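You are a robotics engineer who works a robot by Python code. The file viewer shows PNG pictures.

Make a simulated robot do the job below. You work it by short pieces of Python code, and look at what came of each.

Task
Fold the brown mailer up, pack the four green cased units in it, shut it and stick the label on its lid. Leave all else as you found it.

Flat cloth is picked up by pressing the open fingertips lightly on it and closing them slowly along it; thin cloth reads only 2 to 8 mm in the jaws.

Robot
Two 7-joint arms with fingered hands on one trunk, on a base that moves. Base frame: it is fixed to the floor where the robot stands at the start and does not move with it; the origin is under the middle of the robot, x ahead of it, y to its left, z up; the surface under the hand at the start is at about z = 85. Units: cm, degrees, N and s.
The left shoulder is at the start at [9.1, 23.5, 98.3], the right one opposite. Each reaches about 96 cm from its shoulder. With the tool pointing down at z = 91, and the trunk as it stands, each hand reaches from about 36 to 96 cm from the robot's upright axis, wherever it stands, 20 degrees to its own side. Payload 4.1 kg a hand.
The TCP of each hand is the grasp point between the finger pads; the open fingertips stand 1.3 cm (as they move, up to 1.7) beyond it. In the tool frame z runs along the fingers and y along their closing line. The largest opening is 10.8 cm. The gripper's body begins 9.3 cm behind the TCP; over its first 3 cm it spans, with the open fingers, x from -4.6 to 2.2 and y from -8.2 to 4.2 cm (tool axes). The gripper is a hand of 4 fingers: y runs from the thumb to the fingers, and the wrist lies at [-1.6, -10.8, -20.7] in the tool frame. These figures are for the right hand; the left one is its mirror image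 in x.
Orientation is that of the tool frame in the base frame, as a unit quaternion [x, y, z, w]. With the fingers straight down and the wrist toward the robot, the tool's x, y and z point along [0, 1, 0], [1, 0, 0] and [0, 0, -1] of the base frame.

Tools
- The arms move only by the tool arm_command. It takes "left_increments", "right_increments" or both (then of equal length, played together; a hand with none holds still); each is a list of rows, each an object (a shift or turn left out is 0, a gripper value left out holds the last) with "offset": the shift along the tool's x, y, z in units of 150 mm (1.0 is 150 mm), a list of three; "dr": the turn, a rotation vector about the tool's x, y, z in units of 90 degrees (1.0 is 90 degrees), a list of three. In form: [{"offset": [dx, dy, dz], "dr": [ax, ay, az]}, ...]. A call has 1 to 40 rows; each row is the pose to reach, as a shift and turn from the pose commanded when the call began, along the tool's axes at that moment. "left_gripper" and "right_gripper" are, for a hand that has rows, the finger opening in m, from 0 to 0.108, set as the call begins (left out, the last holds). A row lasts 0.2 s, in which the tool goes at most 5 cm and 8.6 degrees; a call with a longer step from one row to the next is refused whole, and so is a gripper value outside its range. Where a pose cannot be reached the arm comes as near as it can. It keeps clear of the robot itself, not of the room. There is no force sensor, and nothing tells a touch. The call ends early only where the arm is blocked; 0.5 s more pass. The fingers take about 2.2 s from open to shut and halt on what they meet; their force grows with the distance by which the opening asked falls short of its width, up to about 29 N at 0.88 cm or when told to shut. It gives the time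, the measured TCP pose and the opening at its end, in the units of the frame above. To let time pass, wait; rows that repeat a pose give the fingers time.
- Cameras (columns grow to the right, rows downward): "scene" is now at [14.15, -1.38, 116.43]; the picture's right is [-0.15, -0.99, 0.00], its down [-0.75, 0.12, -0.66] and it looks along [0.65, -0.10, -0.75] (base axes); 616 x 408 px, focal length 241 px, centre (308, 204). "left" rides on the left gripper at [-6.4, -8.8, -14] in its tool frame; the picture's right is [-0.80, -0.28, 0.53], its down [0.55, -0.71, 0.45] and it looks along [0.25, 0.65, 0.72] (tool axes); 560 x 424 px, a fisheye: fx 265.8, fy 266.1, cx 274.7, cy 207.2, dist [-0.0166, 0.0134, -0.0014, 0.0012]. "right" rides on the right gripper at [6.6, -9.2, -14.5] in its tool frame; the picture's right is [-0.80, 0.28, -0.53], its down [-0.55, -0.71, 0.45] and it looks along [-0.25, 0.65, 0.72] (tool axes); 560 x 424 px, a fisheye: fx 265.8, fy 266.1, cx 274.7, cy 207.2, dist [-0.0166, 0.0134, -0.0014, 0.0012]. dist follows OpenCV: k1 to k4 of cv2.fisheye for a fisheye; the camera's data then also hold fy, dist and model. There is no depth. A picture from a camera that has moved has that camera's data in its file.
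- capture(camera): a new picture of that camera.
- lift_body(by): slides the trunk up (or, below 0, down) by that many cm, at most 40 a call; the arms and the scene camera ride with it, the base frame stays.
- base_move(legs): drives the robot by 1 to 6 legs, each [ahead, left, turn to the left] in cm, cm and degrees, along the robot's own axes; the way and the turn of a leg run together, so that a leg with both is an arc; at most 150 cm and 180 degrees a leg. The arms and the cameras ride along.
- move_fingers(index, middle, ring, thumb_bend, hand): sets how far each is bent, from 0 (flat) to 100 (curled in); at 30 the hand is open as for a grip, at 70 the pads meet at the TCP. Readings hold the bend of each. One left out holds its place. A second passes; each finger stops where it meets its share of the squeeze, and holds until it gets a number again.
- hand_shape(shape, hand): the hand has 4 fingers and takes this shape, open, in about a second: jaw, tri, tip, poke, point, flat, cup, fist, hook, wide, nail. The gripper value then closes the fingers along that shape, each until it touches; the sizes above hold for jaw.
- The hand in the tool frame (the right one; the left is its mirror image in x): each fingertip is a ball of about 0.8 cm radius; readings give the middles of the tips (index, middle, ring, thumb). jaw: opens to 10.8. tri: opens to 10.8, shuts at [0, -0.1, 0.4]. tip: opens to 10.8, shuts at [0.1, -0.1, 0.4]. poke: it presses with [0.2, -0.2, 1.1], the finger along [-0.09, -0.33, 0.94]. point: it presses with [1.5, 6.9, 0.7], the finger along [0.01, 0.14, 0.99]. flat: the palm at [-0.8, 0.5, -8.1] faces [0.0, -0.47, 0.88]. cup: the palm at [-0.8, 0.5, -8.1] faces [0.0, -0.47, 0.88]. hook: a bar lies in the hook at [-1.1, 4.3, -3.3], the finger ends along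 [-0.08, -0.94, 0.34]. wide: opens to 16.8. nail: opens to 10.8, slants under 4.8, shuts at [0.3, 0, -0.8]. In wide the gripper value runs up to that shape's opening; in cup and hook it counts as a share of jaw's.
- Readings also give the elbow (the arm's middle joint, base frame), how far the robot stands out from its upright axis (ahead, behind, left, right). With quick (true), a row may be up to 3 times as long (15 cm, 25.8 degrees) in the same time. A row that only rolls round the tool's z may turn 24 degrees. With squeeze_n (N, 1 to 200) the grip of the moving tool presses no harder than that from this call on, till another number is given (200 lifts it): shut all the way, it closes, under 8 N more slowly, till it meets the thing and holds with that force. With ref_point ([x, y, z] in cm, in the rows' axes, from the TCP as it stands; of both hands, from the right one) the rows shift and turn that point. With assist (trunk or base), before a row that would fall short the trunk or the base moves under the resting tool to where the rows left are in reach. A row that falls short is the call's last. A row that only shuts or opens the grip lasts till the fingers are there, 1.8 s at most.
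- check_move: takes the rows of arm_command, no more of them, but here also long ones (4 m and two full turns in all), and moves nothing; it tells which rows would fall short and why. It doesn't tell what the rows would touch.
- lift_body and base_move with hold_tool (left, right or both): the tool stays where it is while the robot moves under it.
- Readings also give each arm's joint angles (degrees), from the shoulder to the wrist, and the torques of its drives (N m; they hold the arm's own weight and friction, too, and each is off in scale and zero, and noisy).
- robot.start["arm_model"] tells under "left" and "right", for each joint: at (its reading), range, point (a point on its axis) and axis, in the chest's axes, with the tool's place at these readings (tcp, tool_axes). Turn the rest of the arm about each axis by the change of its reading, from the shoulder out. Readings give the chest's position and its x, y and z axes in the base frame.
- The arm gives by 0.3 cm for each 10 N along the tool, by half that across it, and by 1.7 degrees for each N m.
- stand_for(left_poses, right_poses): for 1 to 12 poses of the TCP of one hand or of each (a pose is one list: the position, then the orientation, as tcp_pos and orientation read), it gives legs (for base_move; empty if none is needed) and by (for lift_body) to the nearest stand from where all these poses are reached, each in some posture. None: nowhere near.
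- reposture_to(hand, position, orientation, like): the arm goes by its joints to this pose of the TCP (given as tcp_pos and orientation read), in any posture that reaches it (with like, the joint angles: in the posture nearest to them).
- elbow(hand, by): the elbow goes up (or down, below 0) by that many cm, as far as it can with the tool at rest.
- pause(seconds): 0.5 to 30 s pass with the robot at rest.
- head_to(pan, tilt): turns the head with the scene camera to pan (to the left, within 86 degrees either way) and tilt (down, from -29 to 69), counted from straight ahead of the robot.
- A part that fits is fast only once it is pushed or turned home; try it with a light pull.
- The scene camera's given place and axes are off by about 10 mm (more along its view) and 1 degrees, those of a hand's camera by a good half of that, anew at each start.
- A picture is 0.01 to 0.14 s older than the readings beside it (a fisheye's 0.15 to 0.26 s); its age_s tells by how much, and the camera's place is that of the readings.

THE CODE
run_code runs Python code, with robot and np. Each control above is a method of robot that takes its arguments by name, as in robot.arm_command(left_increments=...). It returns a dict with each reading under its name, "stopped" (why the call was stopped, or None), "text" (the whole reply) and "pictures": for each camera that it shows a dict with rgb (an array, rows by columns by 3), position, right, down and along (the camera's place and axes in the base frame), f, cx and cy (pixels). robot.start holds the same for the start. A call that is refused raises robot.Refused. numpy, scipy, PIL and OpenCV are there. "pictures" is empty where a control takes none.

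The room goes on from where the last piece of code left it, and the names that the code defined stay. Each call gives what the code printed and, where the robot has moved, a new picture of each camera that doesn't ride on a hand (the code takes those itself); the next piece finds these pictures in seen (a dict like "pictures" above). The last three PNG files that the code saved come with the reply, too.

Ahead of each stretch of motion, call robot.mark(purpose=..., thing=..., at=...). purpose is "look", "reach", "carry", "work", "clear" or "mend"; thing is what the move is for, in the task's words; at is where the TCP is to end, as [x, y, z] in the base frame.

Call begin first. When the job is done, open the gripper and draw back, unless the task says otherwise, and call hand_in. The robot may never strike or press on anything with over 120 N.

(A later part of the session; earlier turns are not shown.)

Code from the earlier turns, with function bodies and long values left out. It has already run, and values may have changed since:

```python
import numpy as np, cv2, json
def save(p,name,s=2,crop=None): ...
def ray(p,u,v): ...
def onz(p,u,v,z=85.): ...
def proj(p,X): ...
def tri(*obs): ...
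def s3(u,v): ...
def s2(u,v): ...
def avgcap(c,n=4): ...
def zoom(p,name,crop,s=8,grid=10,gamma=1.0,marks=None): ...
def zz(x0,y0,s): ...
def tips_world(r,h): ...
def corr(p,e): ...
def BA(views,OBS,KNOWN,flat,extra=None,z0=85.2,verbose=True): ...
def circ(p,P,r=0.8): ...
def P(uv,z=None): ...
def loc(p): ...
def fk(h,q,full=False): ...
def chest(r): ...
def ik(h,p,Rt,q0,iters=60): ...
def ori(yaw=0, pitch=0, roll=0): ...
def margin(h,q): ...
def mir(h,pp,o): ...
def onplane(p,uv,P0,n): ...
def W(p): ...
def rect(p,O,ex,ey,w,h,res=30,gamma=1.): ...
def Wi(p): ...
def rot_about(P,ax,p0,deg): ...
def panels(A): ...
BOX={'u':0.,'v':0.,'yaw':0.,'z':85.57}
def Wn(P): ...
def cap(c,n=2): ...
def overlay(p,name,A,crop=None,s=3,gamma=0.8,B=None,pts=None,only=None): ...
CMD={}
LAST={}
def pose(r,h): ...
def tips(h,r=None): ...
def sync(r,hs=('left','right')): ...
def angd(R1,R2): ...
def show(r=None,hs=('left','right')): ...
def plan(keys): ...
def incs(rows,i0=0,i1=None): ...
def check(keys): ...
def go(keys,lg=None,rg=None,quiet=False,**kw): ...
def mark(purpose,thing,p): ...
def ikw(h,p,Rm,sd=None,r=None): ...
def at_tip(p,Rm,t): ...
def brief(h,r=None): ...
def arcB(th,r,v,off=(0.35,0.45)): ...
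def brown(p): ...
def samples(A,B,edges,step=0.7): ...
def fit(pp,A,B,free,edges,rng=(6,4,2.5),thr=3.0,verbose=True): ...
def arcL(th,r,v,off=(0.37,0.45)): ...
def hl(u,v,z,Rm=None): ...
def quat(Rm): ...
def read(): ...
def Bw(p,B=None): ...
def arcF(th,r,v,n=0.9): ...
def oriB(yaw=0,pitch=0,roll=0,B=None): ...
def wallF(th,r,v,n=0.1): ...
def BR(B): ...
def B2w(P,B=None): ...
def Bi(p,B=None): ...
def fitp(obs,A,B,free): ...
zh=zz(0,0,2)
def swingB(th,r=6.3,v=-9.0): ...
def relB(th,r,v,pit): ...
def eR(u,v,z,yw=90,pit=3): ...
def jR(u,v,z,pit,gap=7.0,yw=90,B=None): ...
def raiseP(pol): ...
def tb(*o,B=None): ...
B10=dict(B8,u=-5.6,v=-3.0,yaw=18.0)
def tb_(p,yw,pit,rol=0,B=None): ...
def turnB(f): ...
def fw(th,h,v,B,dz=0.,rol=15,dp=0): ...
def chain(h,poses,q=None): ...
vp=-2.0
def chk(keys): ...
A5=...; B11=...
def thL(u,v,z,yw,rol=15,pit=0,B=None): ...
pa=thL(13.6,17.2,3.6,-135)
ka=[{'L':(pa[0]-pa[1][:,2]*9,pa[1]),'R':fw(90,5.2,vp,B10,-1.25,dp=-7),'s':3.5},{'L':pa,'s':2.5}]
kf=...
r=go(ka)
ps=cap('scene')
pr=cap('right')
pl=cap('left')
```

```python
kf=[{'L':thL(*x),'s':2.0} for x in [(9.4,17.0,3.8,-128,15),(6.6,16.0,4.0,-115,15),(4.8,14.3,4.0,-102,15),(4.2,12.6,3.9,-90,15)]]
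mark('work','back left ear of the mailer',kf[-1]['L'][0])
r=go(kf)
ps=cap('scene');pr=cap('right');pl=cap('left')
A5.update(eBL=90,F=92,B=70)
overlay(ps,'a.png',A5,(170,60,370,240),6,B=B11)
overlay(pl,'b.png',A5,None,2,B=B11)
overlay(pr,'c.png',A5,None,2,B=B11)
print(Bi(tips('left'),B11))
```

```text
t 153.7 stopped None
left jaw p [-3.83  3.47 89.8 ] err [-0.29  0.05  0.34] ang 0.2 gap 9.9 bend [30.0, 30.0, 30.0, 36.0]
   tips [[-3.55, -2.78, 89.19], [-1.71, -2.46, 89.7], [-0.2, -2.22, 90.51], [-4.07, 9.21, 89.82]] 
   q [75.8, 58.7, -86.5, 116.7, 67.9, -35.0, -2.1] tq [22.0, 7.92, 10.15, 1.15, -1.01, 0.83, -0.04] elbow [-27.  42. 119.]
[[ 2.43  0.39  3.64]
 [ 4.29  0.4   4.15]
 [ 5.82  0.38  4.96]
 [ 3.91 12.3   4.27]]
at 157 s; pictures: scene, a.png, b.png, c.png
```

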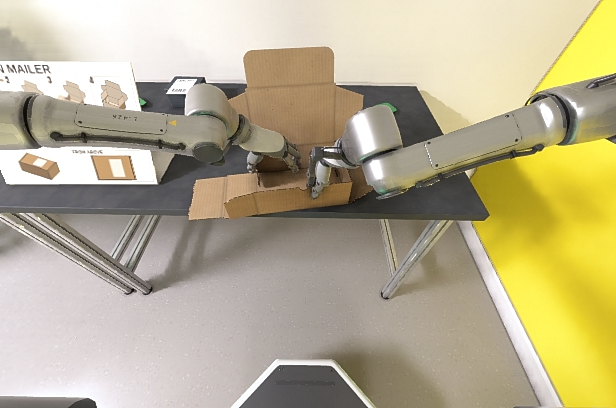

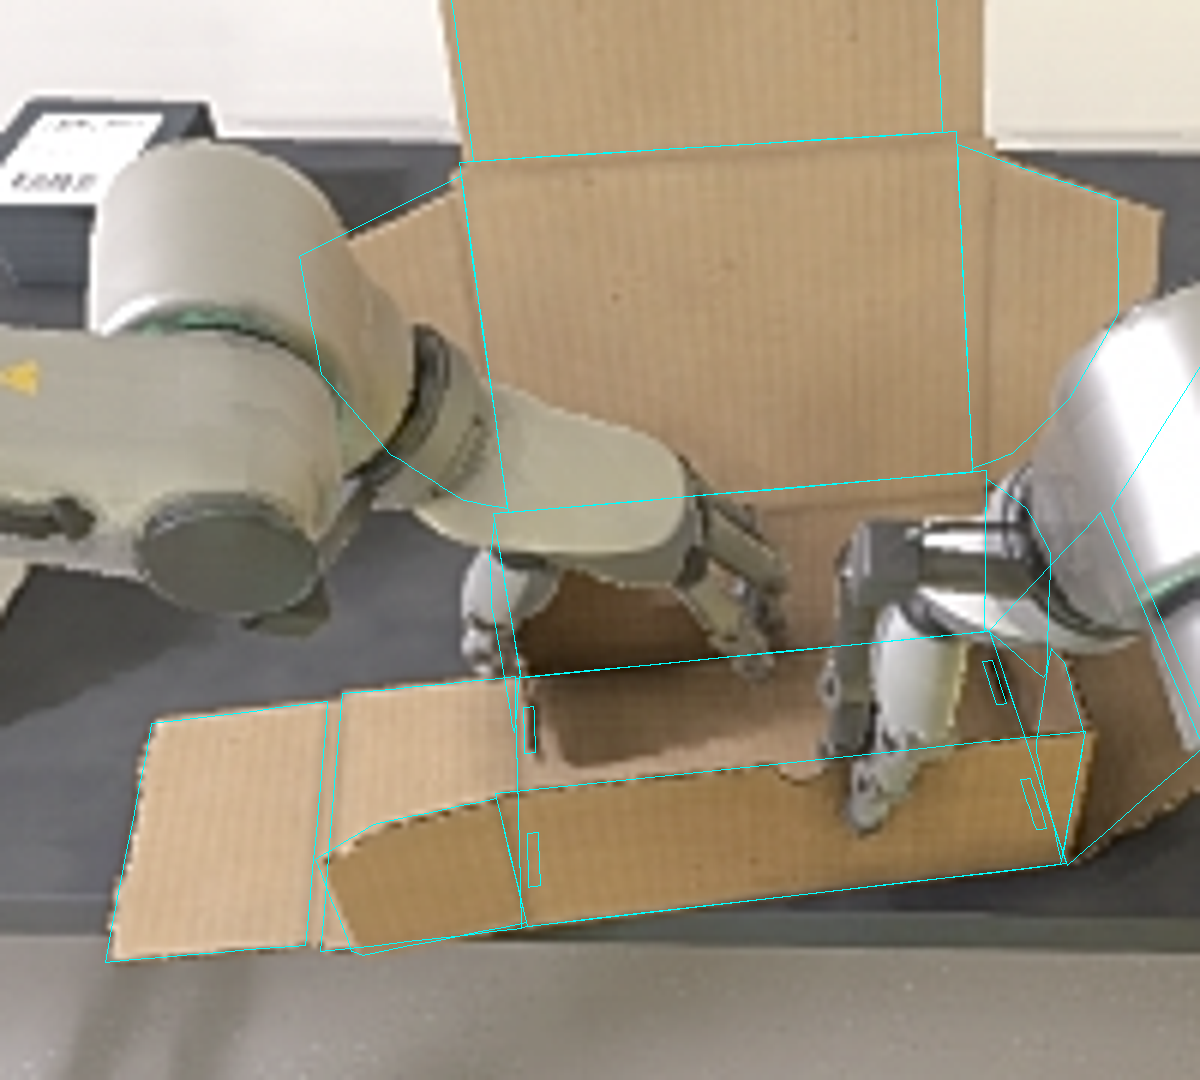

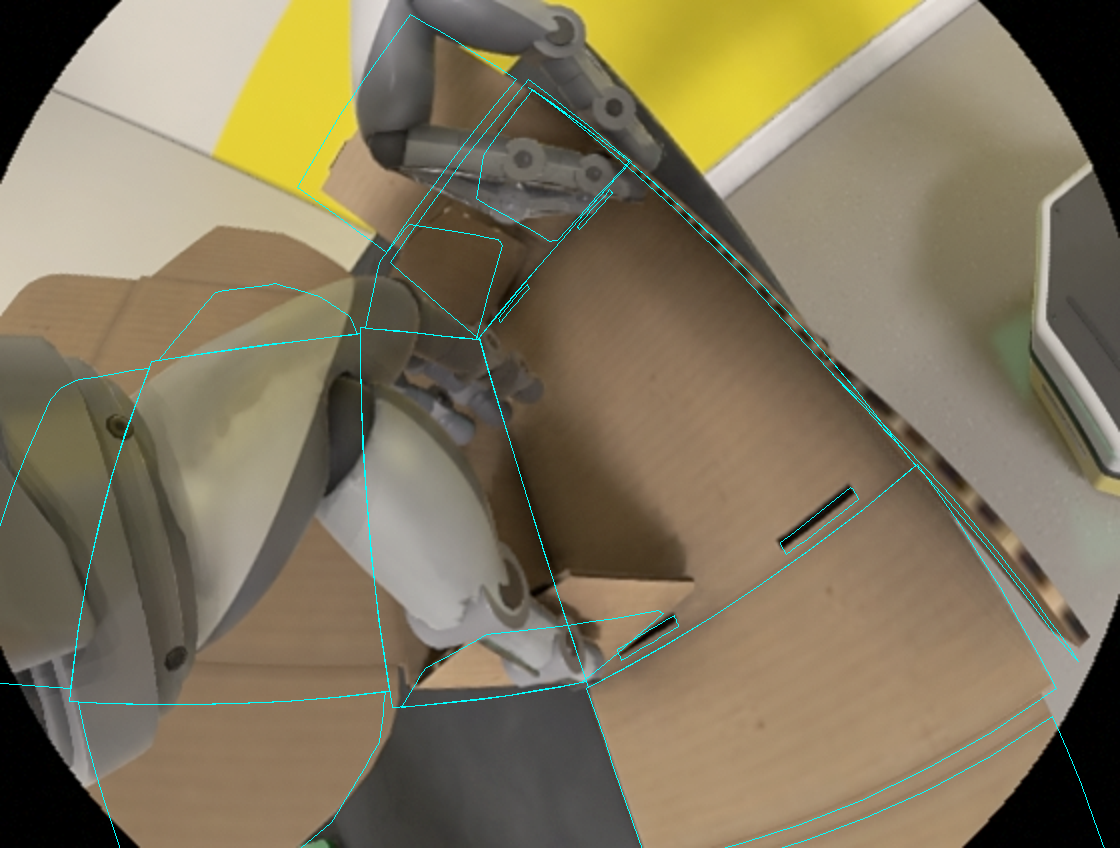

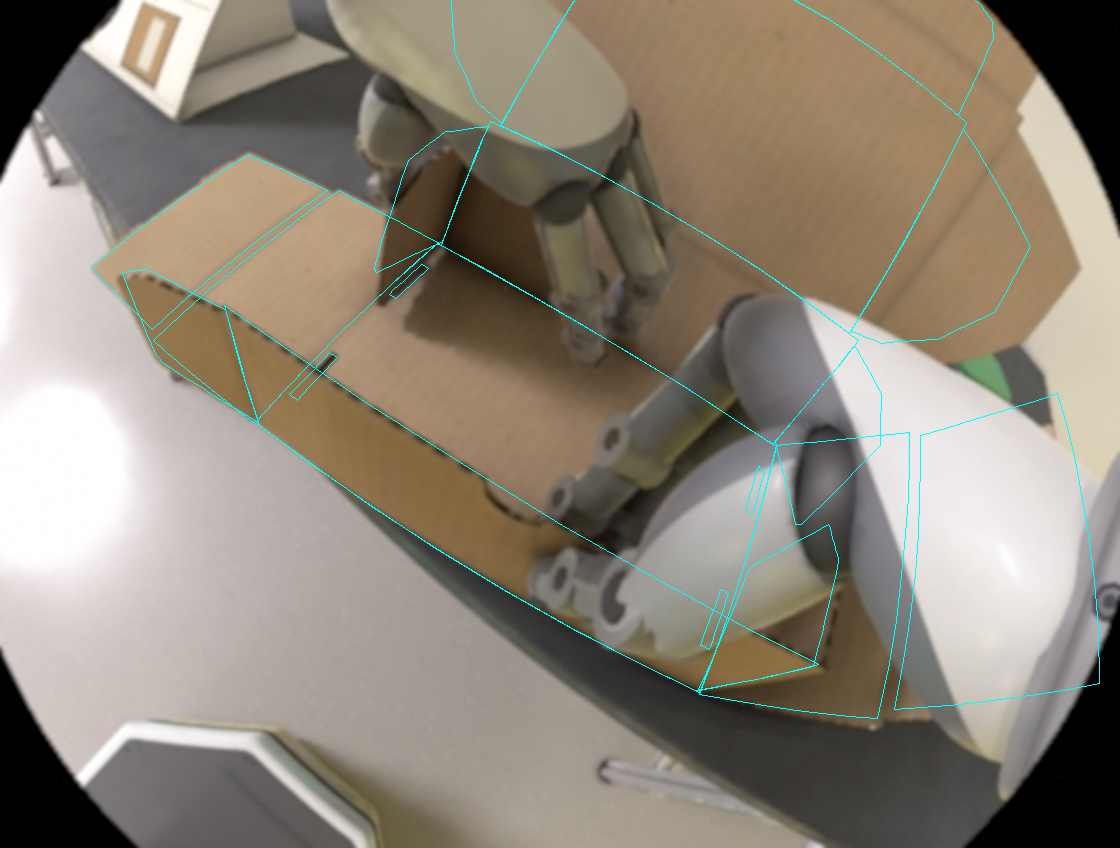

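```python
z6=zz(170,60,6)
obs=[(ps,'dR',4,z6(1162,212)),(pr,'dR',4,zh(1081,268)),(pl,'dR',4,zh(220,228)),(pl,'eBL',3,zh(565,573)),(pl,'eBL',2,zh(692,579)),(pr,'eBL',2,zh(381,305)),(pl,'B',2,zh(402,665)),(pl,'eBR',3,zh(458,207))]
A6,_=fitp(obs,dict(A5,eBR=75),B11,['B','lid','eBL','eBR'])
def earL(phi,thw,r_,h,B):
    d=np.array([np.cos(np.radians(thw)),0,np.sin(np.radians(thw))]);m_=np.array([-d[2],0,d[0]])
    e=np.cos(np.radians(phi))*np.array([0,1.,0])+np.sin(np.radians(phi))*m_
    return np.array([7.75,11.72,0])+h*d+r_*e
thw=A6['B']
p1=earL(100,thw,4.9,2.3,B11);p2=earL(100,91,4.9,2.3,B11);print(p1,p2)
RH2=oriB(-80,0,15,B11)
k1=[{'L':at_tip(Bw(p1,B11),RH2,(0,-0.3,0.35)),'n':12},{'L':at_tip(Bw(p1,B11),RH2,(0,-0.3,0.35)),'n':3}]
print(chk(k1))
mark('reach','back left ear of the mailer',k1[0]['L'][0])
r=go(k1,lg=0);print(r['left_fingertips'])
pl=cap('left');pr=cap('right')
overlay(pl,'b.png',A6,None,2,B=B11);overlay(pr,'c.png',A6,None,2,B=B11)
```

```text
{'B': 85.74, 'lid': -13.45, 'eBL': 98.03, 'eBR': 80.75} res [-0.8  0.7 -1.9  1.9 -1.3 -0.4  0.6  0.3 -1.   0.5  0.6  1.5  2.7 13.2 -4.1  1.1]
[ 3.11 10.87  2.65] [ 2.89 10.87  2.22]
OK
t 163.2 stopped None
left jaw p [-4.87  7.26 88.92] err [-0.26 -0.09  0.38] ang 0.3 gap 4.66 bend [73.0, 72.0, 71.0, 33.0]
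   tips [[-5.61, 7.27, 88.6], [-3.83, 7.4, 88.98], [-2.44, 7.89, 89.61], [-5.76, 11.56, 88.57]] 
   q [69.8, 63.0, -83.6, 120.8, 55.9, -38.4, 11.7] tq [20.54, 7.4, 9.83, 0.48, -1.13, 0.64, 0.08] elbow [-30.  45. 117.]
[[-0.76, -0.25, 0.13], [1.01, 0.22, 0.2], [2.59, 0.22, -0.03], [0.48, -4.35, 0.49]]
at 163 s; pictures: scene, b.png, c.png
```

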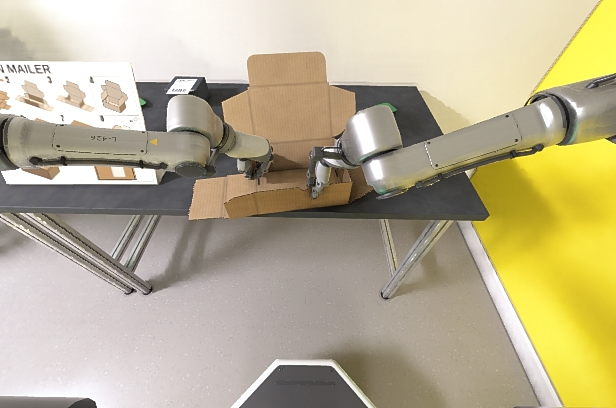

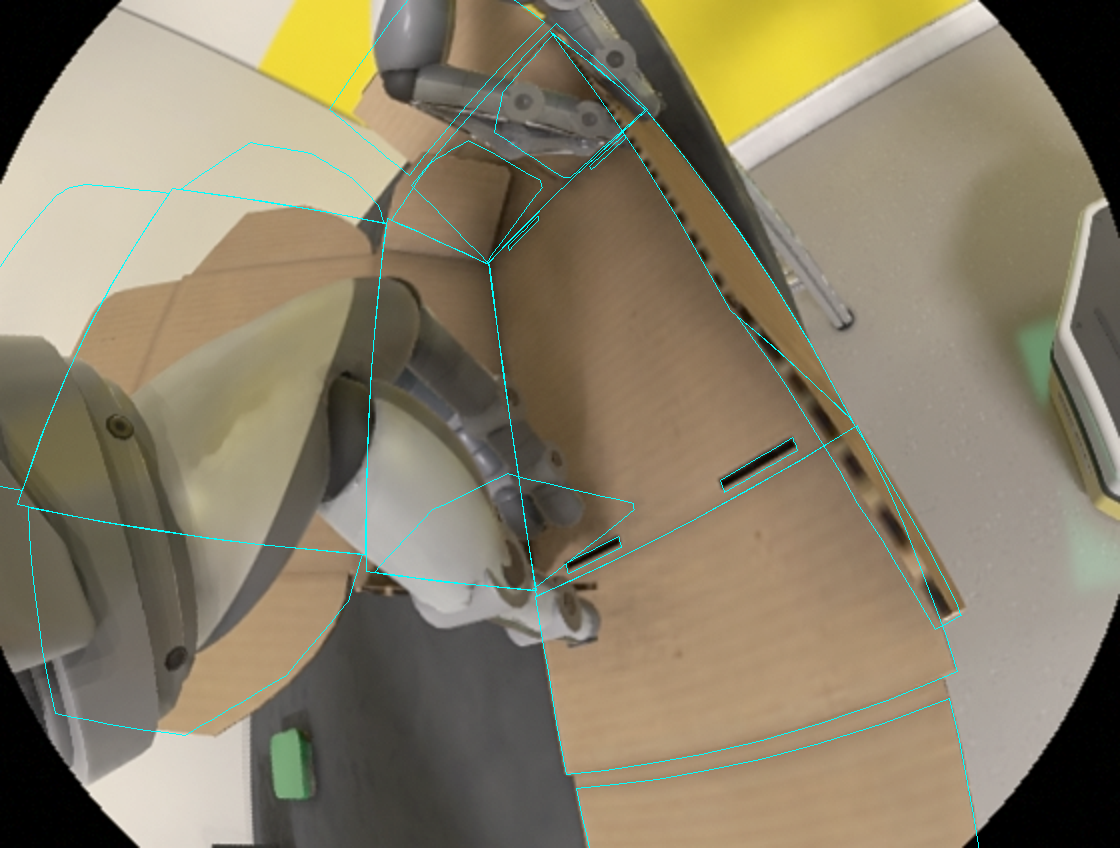

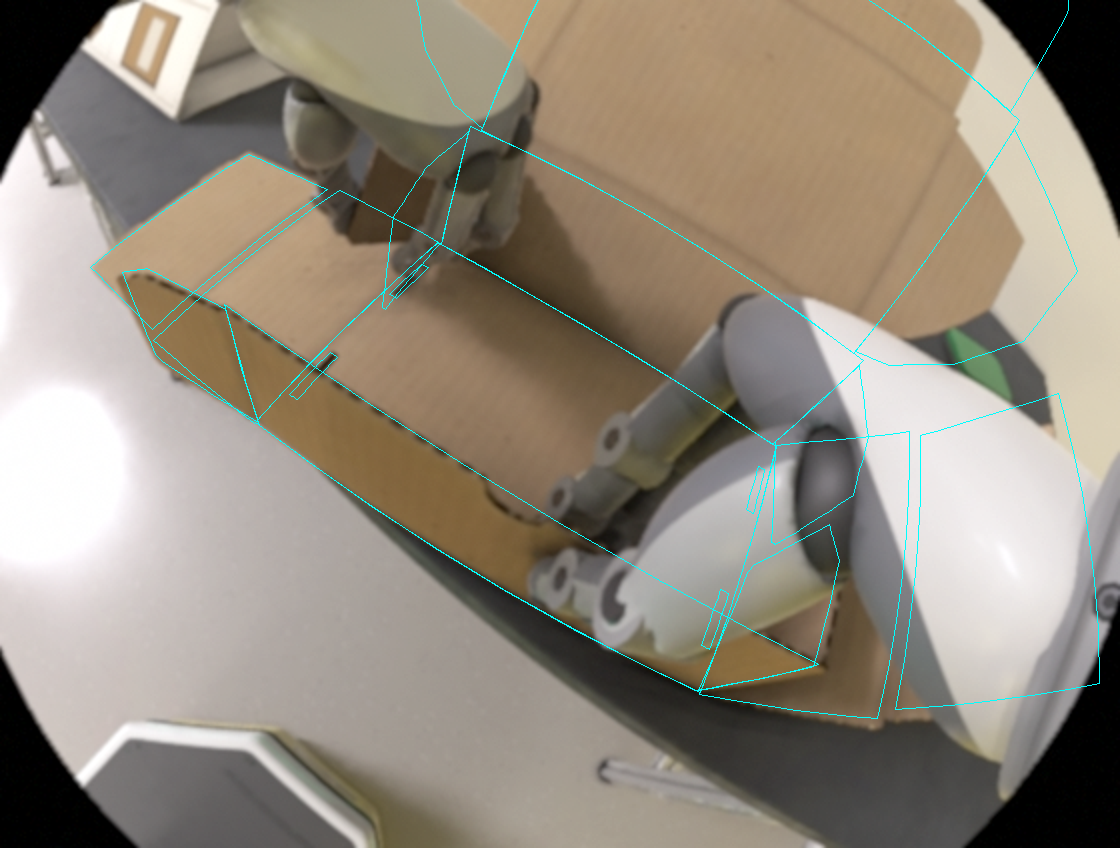

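```python
r=robot.pause(seconds=0.5);LAST['r']=r;show(r,['left']);print(r['left_fingertips'])
pl=cap('left');pr=cap('right');ps=cap('scene')
obs=[(pr,'dR',4,zh(1024,241)),(pl,'dR',4,zh(248,212)),(pl,'eBL',2,zh(596,586)),(pr,'eBL',2,zh(352,243)),(pl,'B',2,zh(357,583))]
A6,_=fitp(obs,A6,B11,['B','lid','eBL'])
overlay(pl,'b.png',A6,None,2,B=B11);overlay(pr,'c.png',A6,None,2,B=B11)
print(Bi(tips('left'),B11))
```

```text
t 163.9 stopped None
left jaw p [-4.71  7.32 88.87] err [-0.1  -0.04  0.33] ang 0.2 gap 0.07 bend [75.0, 74.0, 72.0, 56.0]
   tips [[-5.58, 8.19, 88.82], [-4.06, 8.3, 89.08], [-2.22, 8.2, 89.62], [-5.33, 9.58, 88.72]] 
   q [69.8, 63.0, -83.7, 120.7, 55.9, -38.3, 11.5] tq [20.12, 8.12, 9.66, 1.26, -0.88, 0.67, 0.14] elbow [-30.  45. 117.]
[[-0.53, -1.12, -0.09], [0.96, -0.71, 0.04], [2.74, -0.01, -0.05], [0.12, -2.34, 0.19]]
{'B': 67.52, 'lid': -13.5, 'eBL': 73.07} res [-0.2  2.  -1.1  0.   0.1 -0.3 -1.6  0.  -1.2  4.4]
[[ 2.25 11.55  3.27]
 [ 3.77 11.4   3.53]
 [ 5.56 11.    4.07]
 [ 2.73 12.87  3.17]]
at 164 s; pictures: scene, b.png, c.png
```

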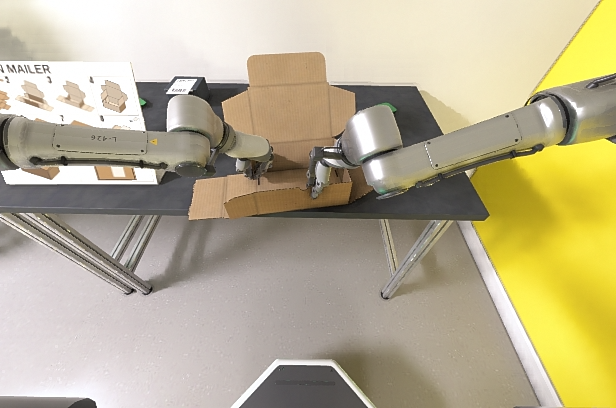

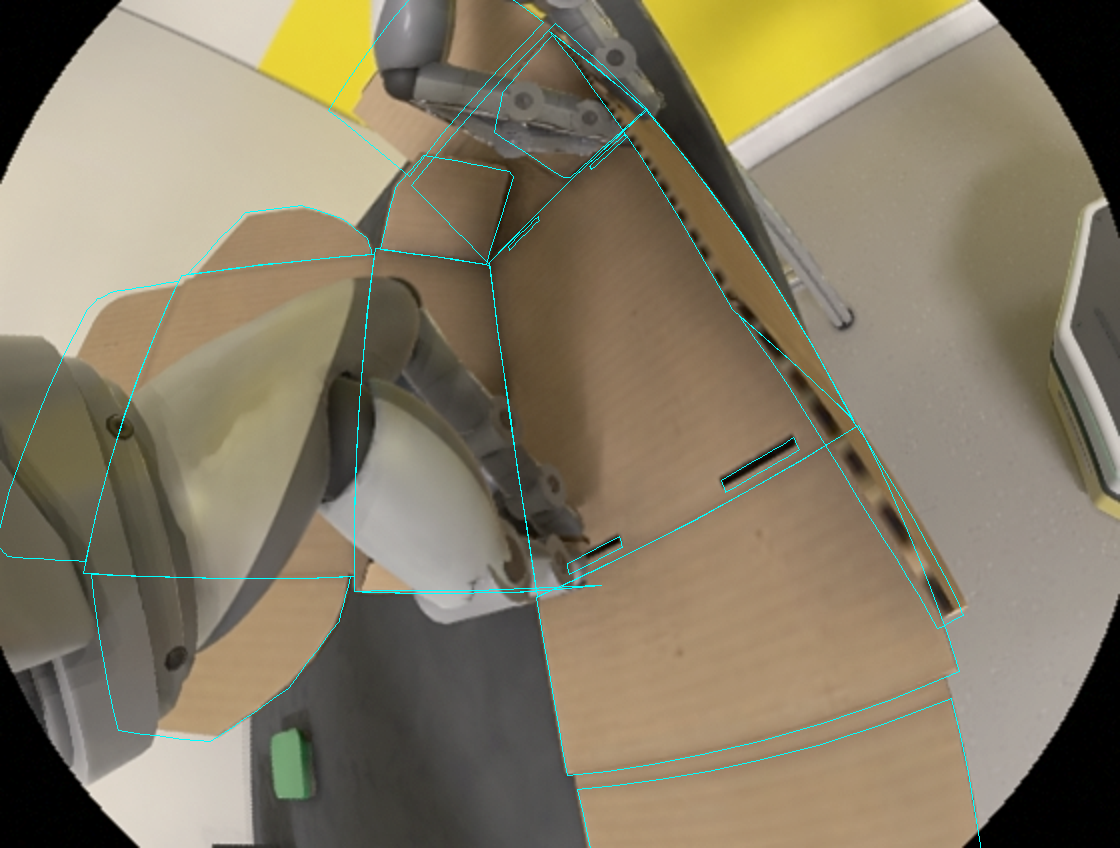

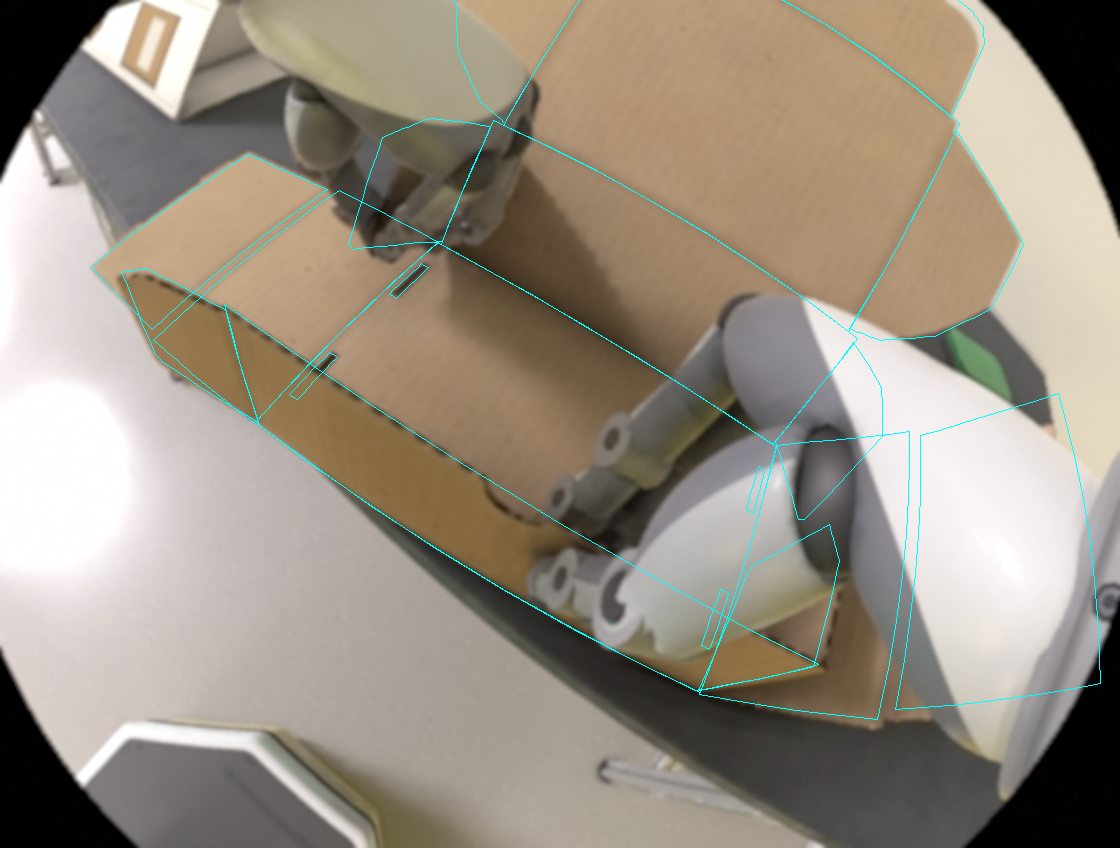

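```python
pL,RL=CMD['left'];pb=Bi(pL,B11)
RH2=oriB(-80,0,17,B11)
def dL(du,dv,dz): return (Bw(pb+np.array([du,dv,dz]),B11),RH2)
k=[{'L':dL(-0.45,-0.2,-0.9)},{'L':dL(-0.75,-0.4,-1.8)},{'L':dL(-0.85,-0.5,-2.7)},{'L':dL(-0.85,-0.5,-3.7)}]
mark('work','back wall of the mailer (hold it upright)',k[-1]['L'][0])
r=go(k);print(r['left_fingertips']);brief('right')
pl=cap('left');pr=cap('right');ps=cap('scene')
A6.update(B=91,eBL=92,eBR=78)
overlay(ps,'a.png',A6,(170,20,420,240),5,B=B11)
overlay(pl,'b.png',A6,None,2,B=B11);overlay(pr,'c.png',A6,None,2,B=B11)
print(Bi(tips('left'),B11))
```

```text
t 165.2 stopped None
left jaw p [-5.7   6.68 86.36] err [-0.33 -0.04  1.52] ang 0.9 gap 0.19 bend [74.0, 74.0, 72.0, 55.0]
   tips [[-6.57, 7.56, 86.3], [-5.09, 7.76, 86.68], [-3.25, 7.55, 87.24], [-6.36, 8.89, 86.29]] 
   q [65.3, 60.5, -83.3, 120.8, 46.3, -40.3, 15.0] tq [9.77, 3.59, 0.6, -0.57, 1.02, 0.0, 0.25] elbow [-30.  44. 114.]
[[-0.53, -1.12, -0.09], [0.98, -0.82, -0.01], [2.74, -0.01, -0.05], [0.08, -2.3, 0.13]]
right err [-0.15  0.06  1.16] ang 0.78 idx [-12.68  -6.45  90.78] th [-13.67  -7.68  90.85] ft [0.81, 0.06, 0.44] [-0.05, -1.26, 0.29] tq [12.48, 2.72, 2.0, -0.71, 0.96, -0.41, -0.46]
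[[ 1.17 11.09  0.75]
 [ 2.66 11.04  1.13]
 [ 4.44 10.52  1.69]
 [ 1.6  12.36  0.74]]
at 165 s; pictures: scene, a.png, b.png, c.png
```

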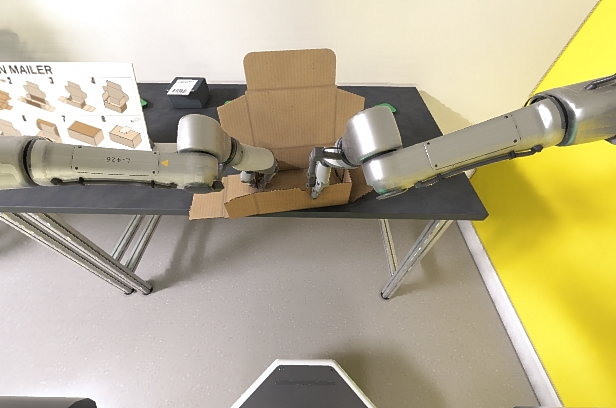

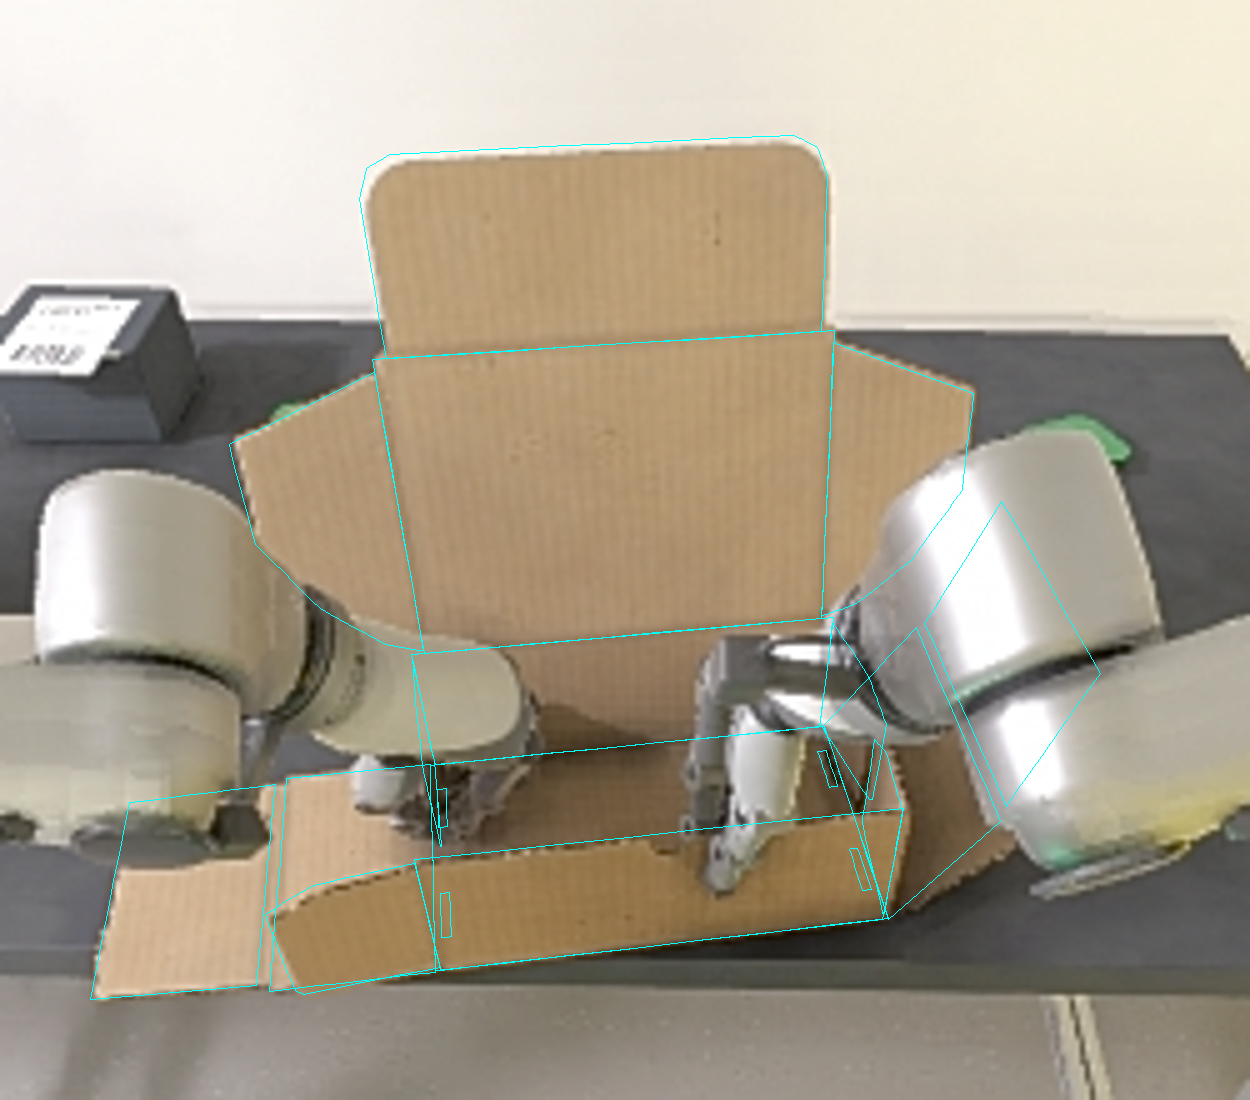

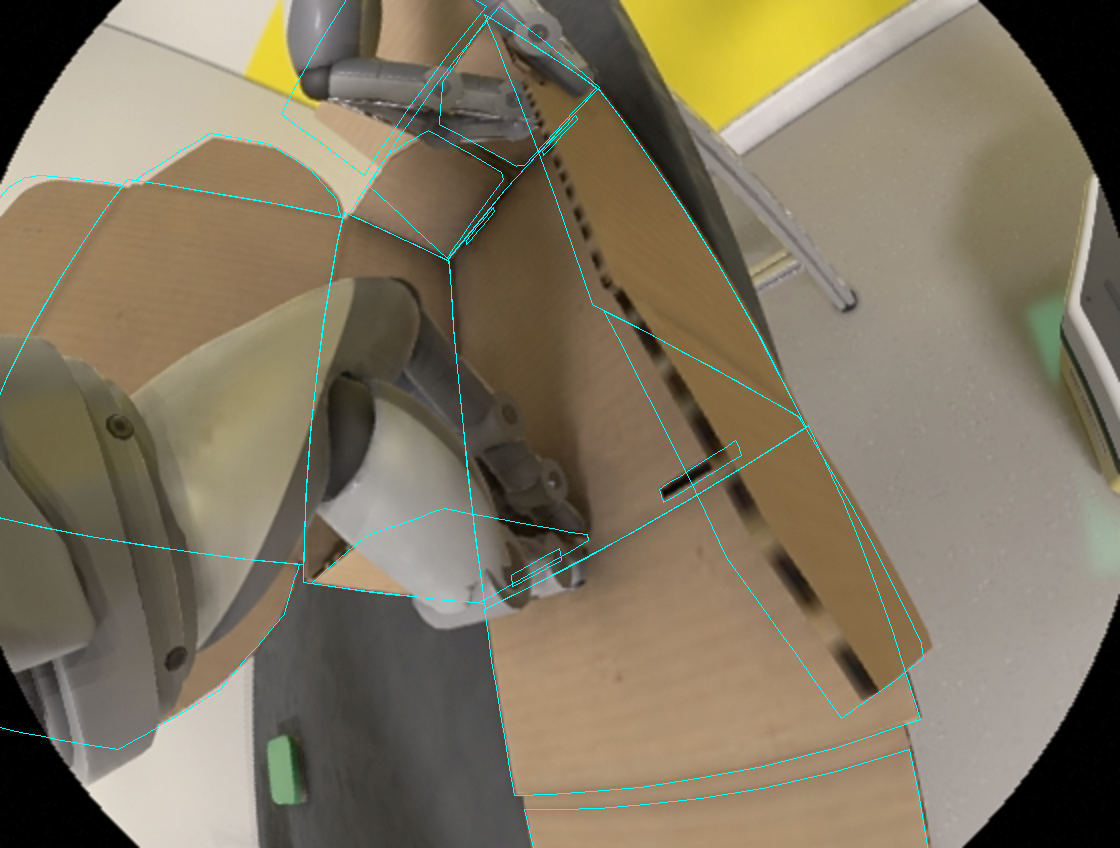

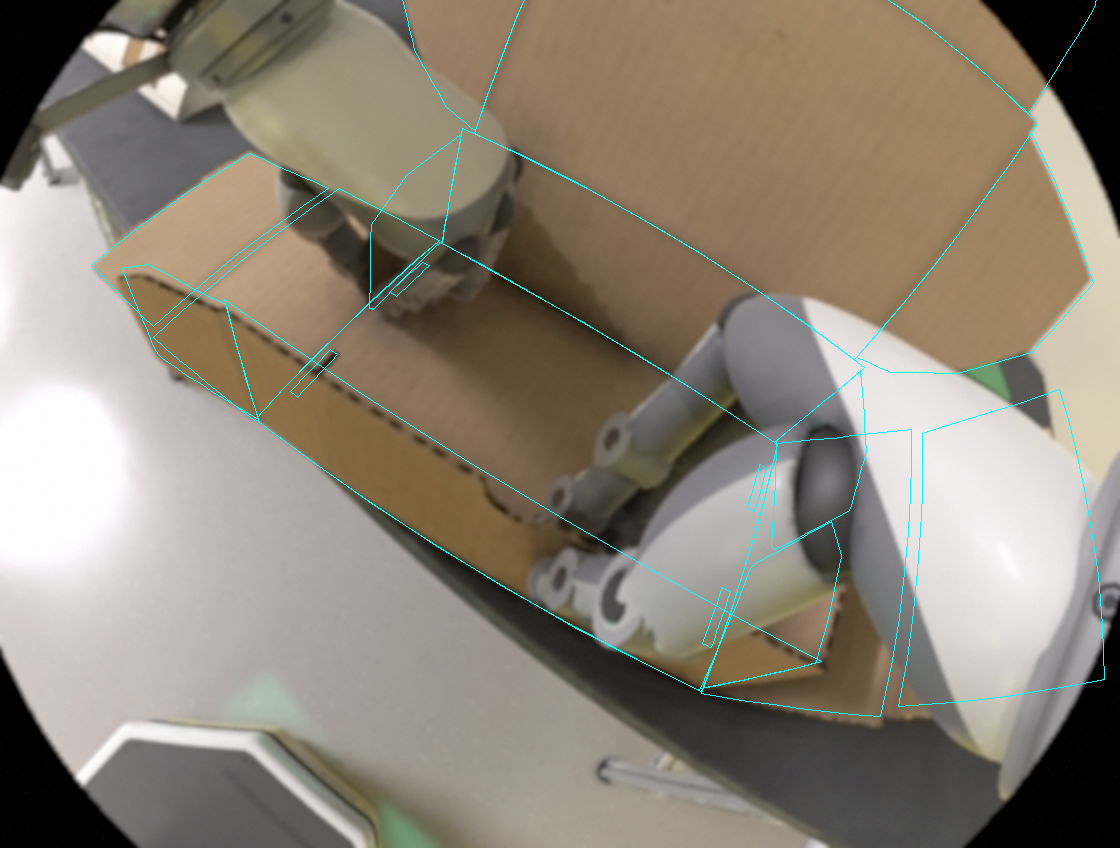

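```python
def jR(u,v,z,pit,gap=7.0,yw=90,B=None):
    B=B or B11
    return at_tip(Bw([u,v,z],B),oriB(yw,pit,0,B),(-1,gap/2+0.8,0.4))
pR0,RR0=CMD['right']
k=[{'R':(pR0+[0,0,1.1],RR0)},{'R':(pR0+[0,0,1.3],RR0),'n':3},{'R':(pR0+[-0.3,0,8.5],RR0),'s':3.6},
   {'R':tb_([-5,-11,19.5],42,5,5,B11)},{'R':jR(-1.5,-20.5,23,22,yw=72)},{'R':jR(0,-24,18,40,yw=86)},{'R':jR(0,-23,12.6,50)}]
k2=[{'R':jR(0,*x,50),'s':2.6} for x in [(-19.5,12.0),(-17.3,12.6),(-15.0,13.2),(-12.9,13.6)]]
kq=[{'R':jR(0,-10.6,13.7,50)},{'R':jR(0,-8.4,12.9,48)},{'R':jR(0,-6.85,11.1,45)},{'R':jR(0,-6.2,9.3,38)},{'R':jR(0,-6.4,6.7,22,5.5)},{'R':jR(0,-8.1,4.5,6,3.3)},{'R':jR(0,-10.45,3.8,0,0.9)}]
s_=chk(k+k2+kq);print(s_)
chain('right',[k_['R'] for k_ in k[2:]+k2[-1:]+kq[3::3]])
if s_=='OK':
    mark('work','right side wall of the mailer',k2[-1]['R'][0])
    r=go(k+k2,rg=7.0);brief('left')
    pl=cap('left');pr=cap('right');ps=cap('scene')
    A6.update(SR=84,IR=18,F=80,eFR=85,eBR=85)
    overlay(ps,'a.png',A6,(220,80,420,240),6,B=B11)
    overlay(pl,'b.png',A6,None,2,B=B11);overlay(pr,'c.png',A6,None,2,B=B11)
    print(Bi(tips('right'),B11))
```

```text
OK
r [-12.6  -7.4  98.3] [ 81.  54. -80. 131.  58. -63.  90.] 0.0 0.0 elb [-25. -50. 121.] wr [-16. -15. 114.] d 44.4
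r [ -9.  -15.2 105. ] [ 80.  68. -70. 127.  80. -47.  32.] 0.0 0.0 elb [-31. -57. 124.] wr [-12. -24. 120.] d 45.9
r [ -5.5 -28.  107.3] [ 48.  62. -21. 103. 118. -71. -37.] 0.0 0.0 elb [-36. -60. 110.] wr [ -6. -41. 120.] d 53.6
r [ -2.5 -30.9 101.1] [ 44.  45.  -7.  75. 125. -94. -63.] 0.0 0.0 elb [-32. -53. 102.] wr [  1. -47. 109.] d 62.1
r [ -2.5 -29.4  95.1] [  43.   38.   -5.   62.  127. -101.  -73.] 0.0 0.0 elb [-31. -49.  99.] wr [  2. -46. 100.] d 65.1
r [ -4.2 -19.5  96.1] [ 39.  31.  -6.  79. 122. -90. -64.] 0.0 0.0 elb [-32. -46.  95.] wr [  0. -36. 101.] d 61.5
r [ -5.2 -13.4  92.5] [ 41.  32. -18.  88. 113. -80. -60.] 0.0 0.0 elb [-32. -46.  96.] wr [ -1. -29. 101.] d 60.0
r [ -4.9 -15.3  89.8] [ 60.  45. -51.  98.  99. -73. -43.] 0.0 0.0 elb [-27. -49. 108.] wr [ -2. -22. 106.] d 57.7
t 171.9 stopped None
right jaw p [ -4.45 -19.48  96.39] err [-0.25  0.    0.28] ang 0.4 gap 7.33 bend [44.0, 44.0, 44.0, 42.0]
   tips [[-5.88, -16.6, 99.43], [-3.94, -16.29, 99.44], [-2.13, -16.29, 99.72], [-3.52, -21.84, 92.84]] 
   q [44.9, 45.4, -27.6, 78.9, 141.9, -76.5, -75.6] tq [22.1, 10.29, 9.3, 3.36, 1.15, 0.36, -0.1] elbow [-32. -52. 102.]
left err [-0.24 -0.16  1.45] ang 1.18 idx [-6.36  7.39 86.27] th [-6.25  8.78 86.23] ft [-0.43, -1.03, -0.1] [0.08, -2.3, 0.13] tq [9.16, 4.45, 0.61, -0.46, 1.12, 0.0, 0.2]
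[[ -2.17 -12.85  13.88]
 [ -0.21 -12.87  13.89]
 [  1.57 -13.18  14.17]
 [ -0.73 -18.41   7.29]]
at 172 s; pictures: scene, a.png, b.png, c.png
```

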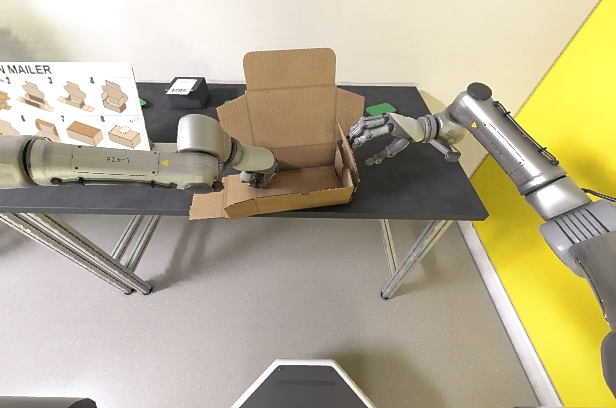

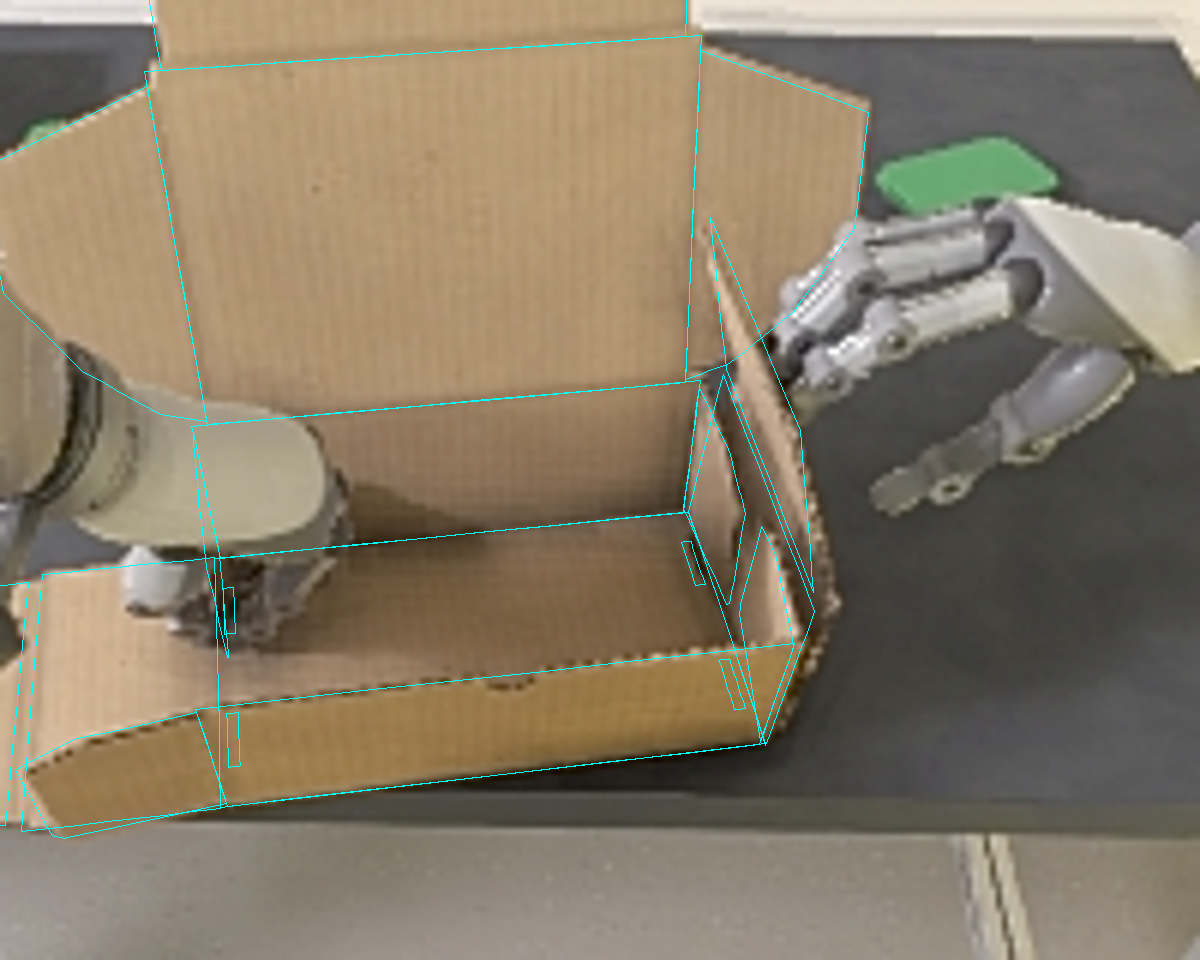

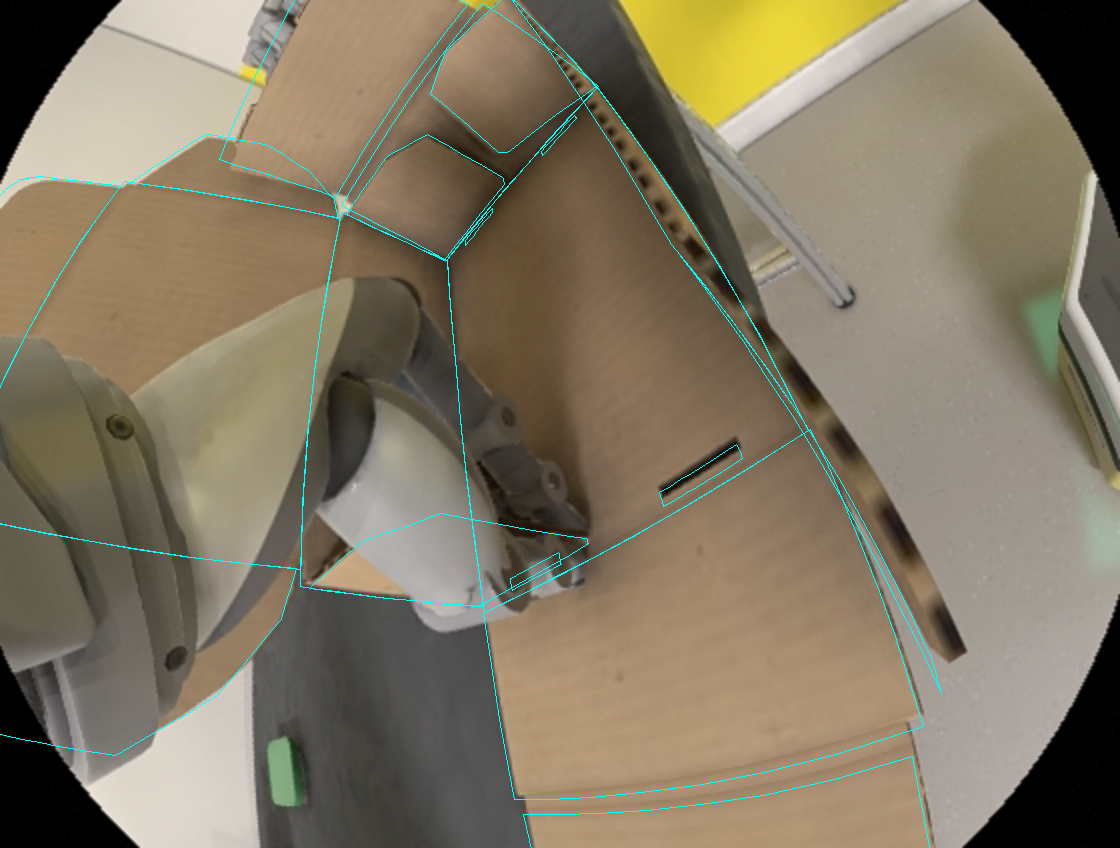

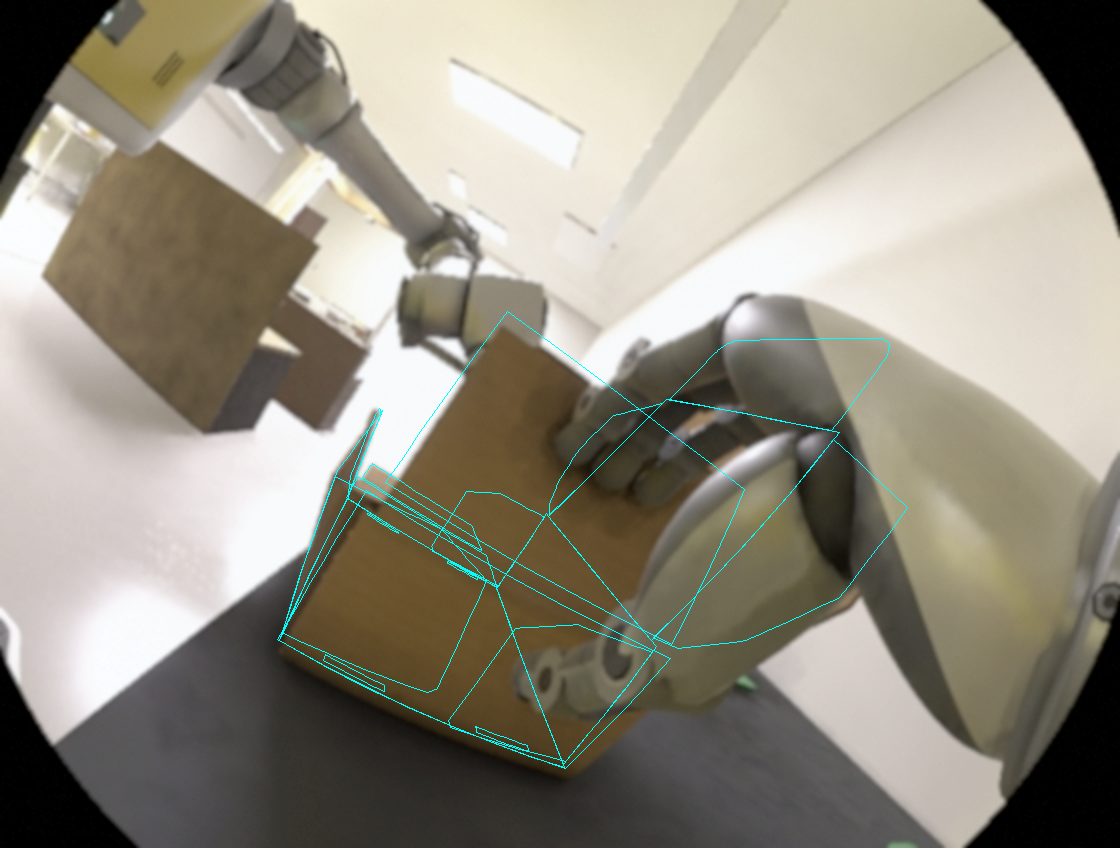

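```python
kq=[{'R':jR(0,-10.6,13.4,50)},{'R':jR(0,-8.6,12.5,48)},{'R':jR(0,-7.1,10.9,46)},{'R':jR(0,-6.5,9.4,42)},{'R':jR(0,-6.4,8.3,38)}]
r=go(kq);brief('left')
pl=cap('left');pr=cap('right');ps=cap('scene')
A6.update(SR=90,IR=100,F=79,eFR=90,eBR=90)
overlay(ps,'a.png',A6,(280,100,400,220),9,B=B11)
overlay(pl,'b.png',A6,(100,0,380,200),4,B=B11);overlay(pr,'c.png',A6,None,2,B=B11)
print(Bi(tips('right'),B11))
```

```text
t 173.4 stopped None
right jaw p [ -5.38 -13.55  91.92] err [-0.19  0.08  0.4 ] ang 0.2 gap 6.96 bend [45.0, 45.0, 48.0, 44.0]
   tips [[-6.78, -10.15, 94.1], [-4.94, -9.94, 94.2], [-3.13, -10.14, 94.33], [-4.35, -16.58, 89.01]] 
   q [47.7, 43.9, -37.0, 87.1, 130.2, -66.7, -69.7] tq [20.79, 7.53, 7.21, 2.97, 0.42, 0.19, -0.09] elbow [-30. -51. 102.]
left err [-0.23 -0.17  1.45] ang 1.18 idx [-6.35  7.38 86.27] th [-6.25  8.77 86.23] ft [-0.43, -1.03, -0.1] [0.08, -2.3, 0.13] tq [9.04, 4.21, 0.8, 0.15, 1.2, -0.06, 0.22]
[[ -1.98  -6.34   8.55]
 [ -0.13  -6.44   8.65]
 [  1.62  -6.95   8.78]
 [ -0.67 -13.08   3.46]]
at 174 s; pictures: scene, a.png, b.png, c.png
```

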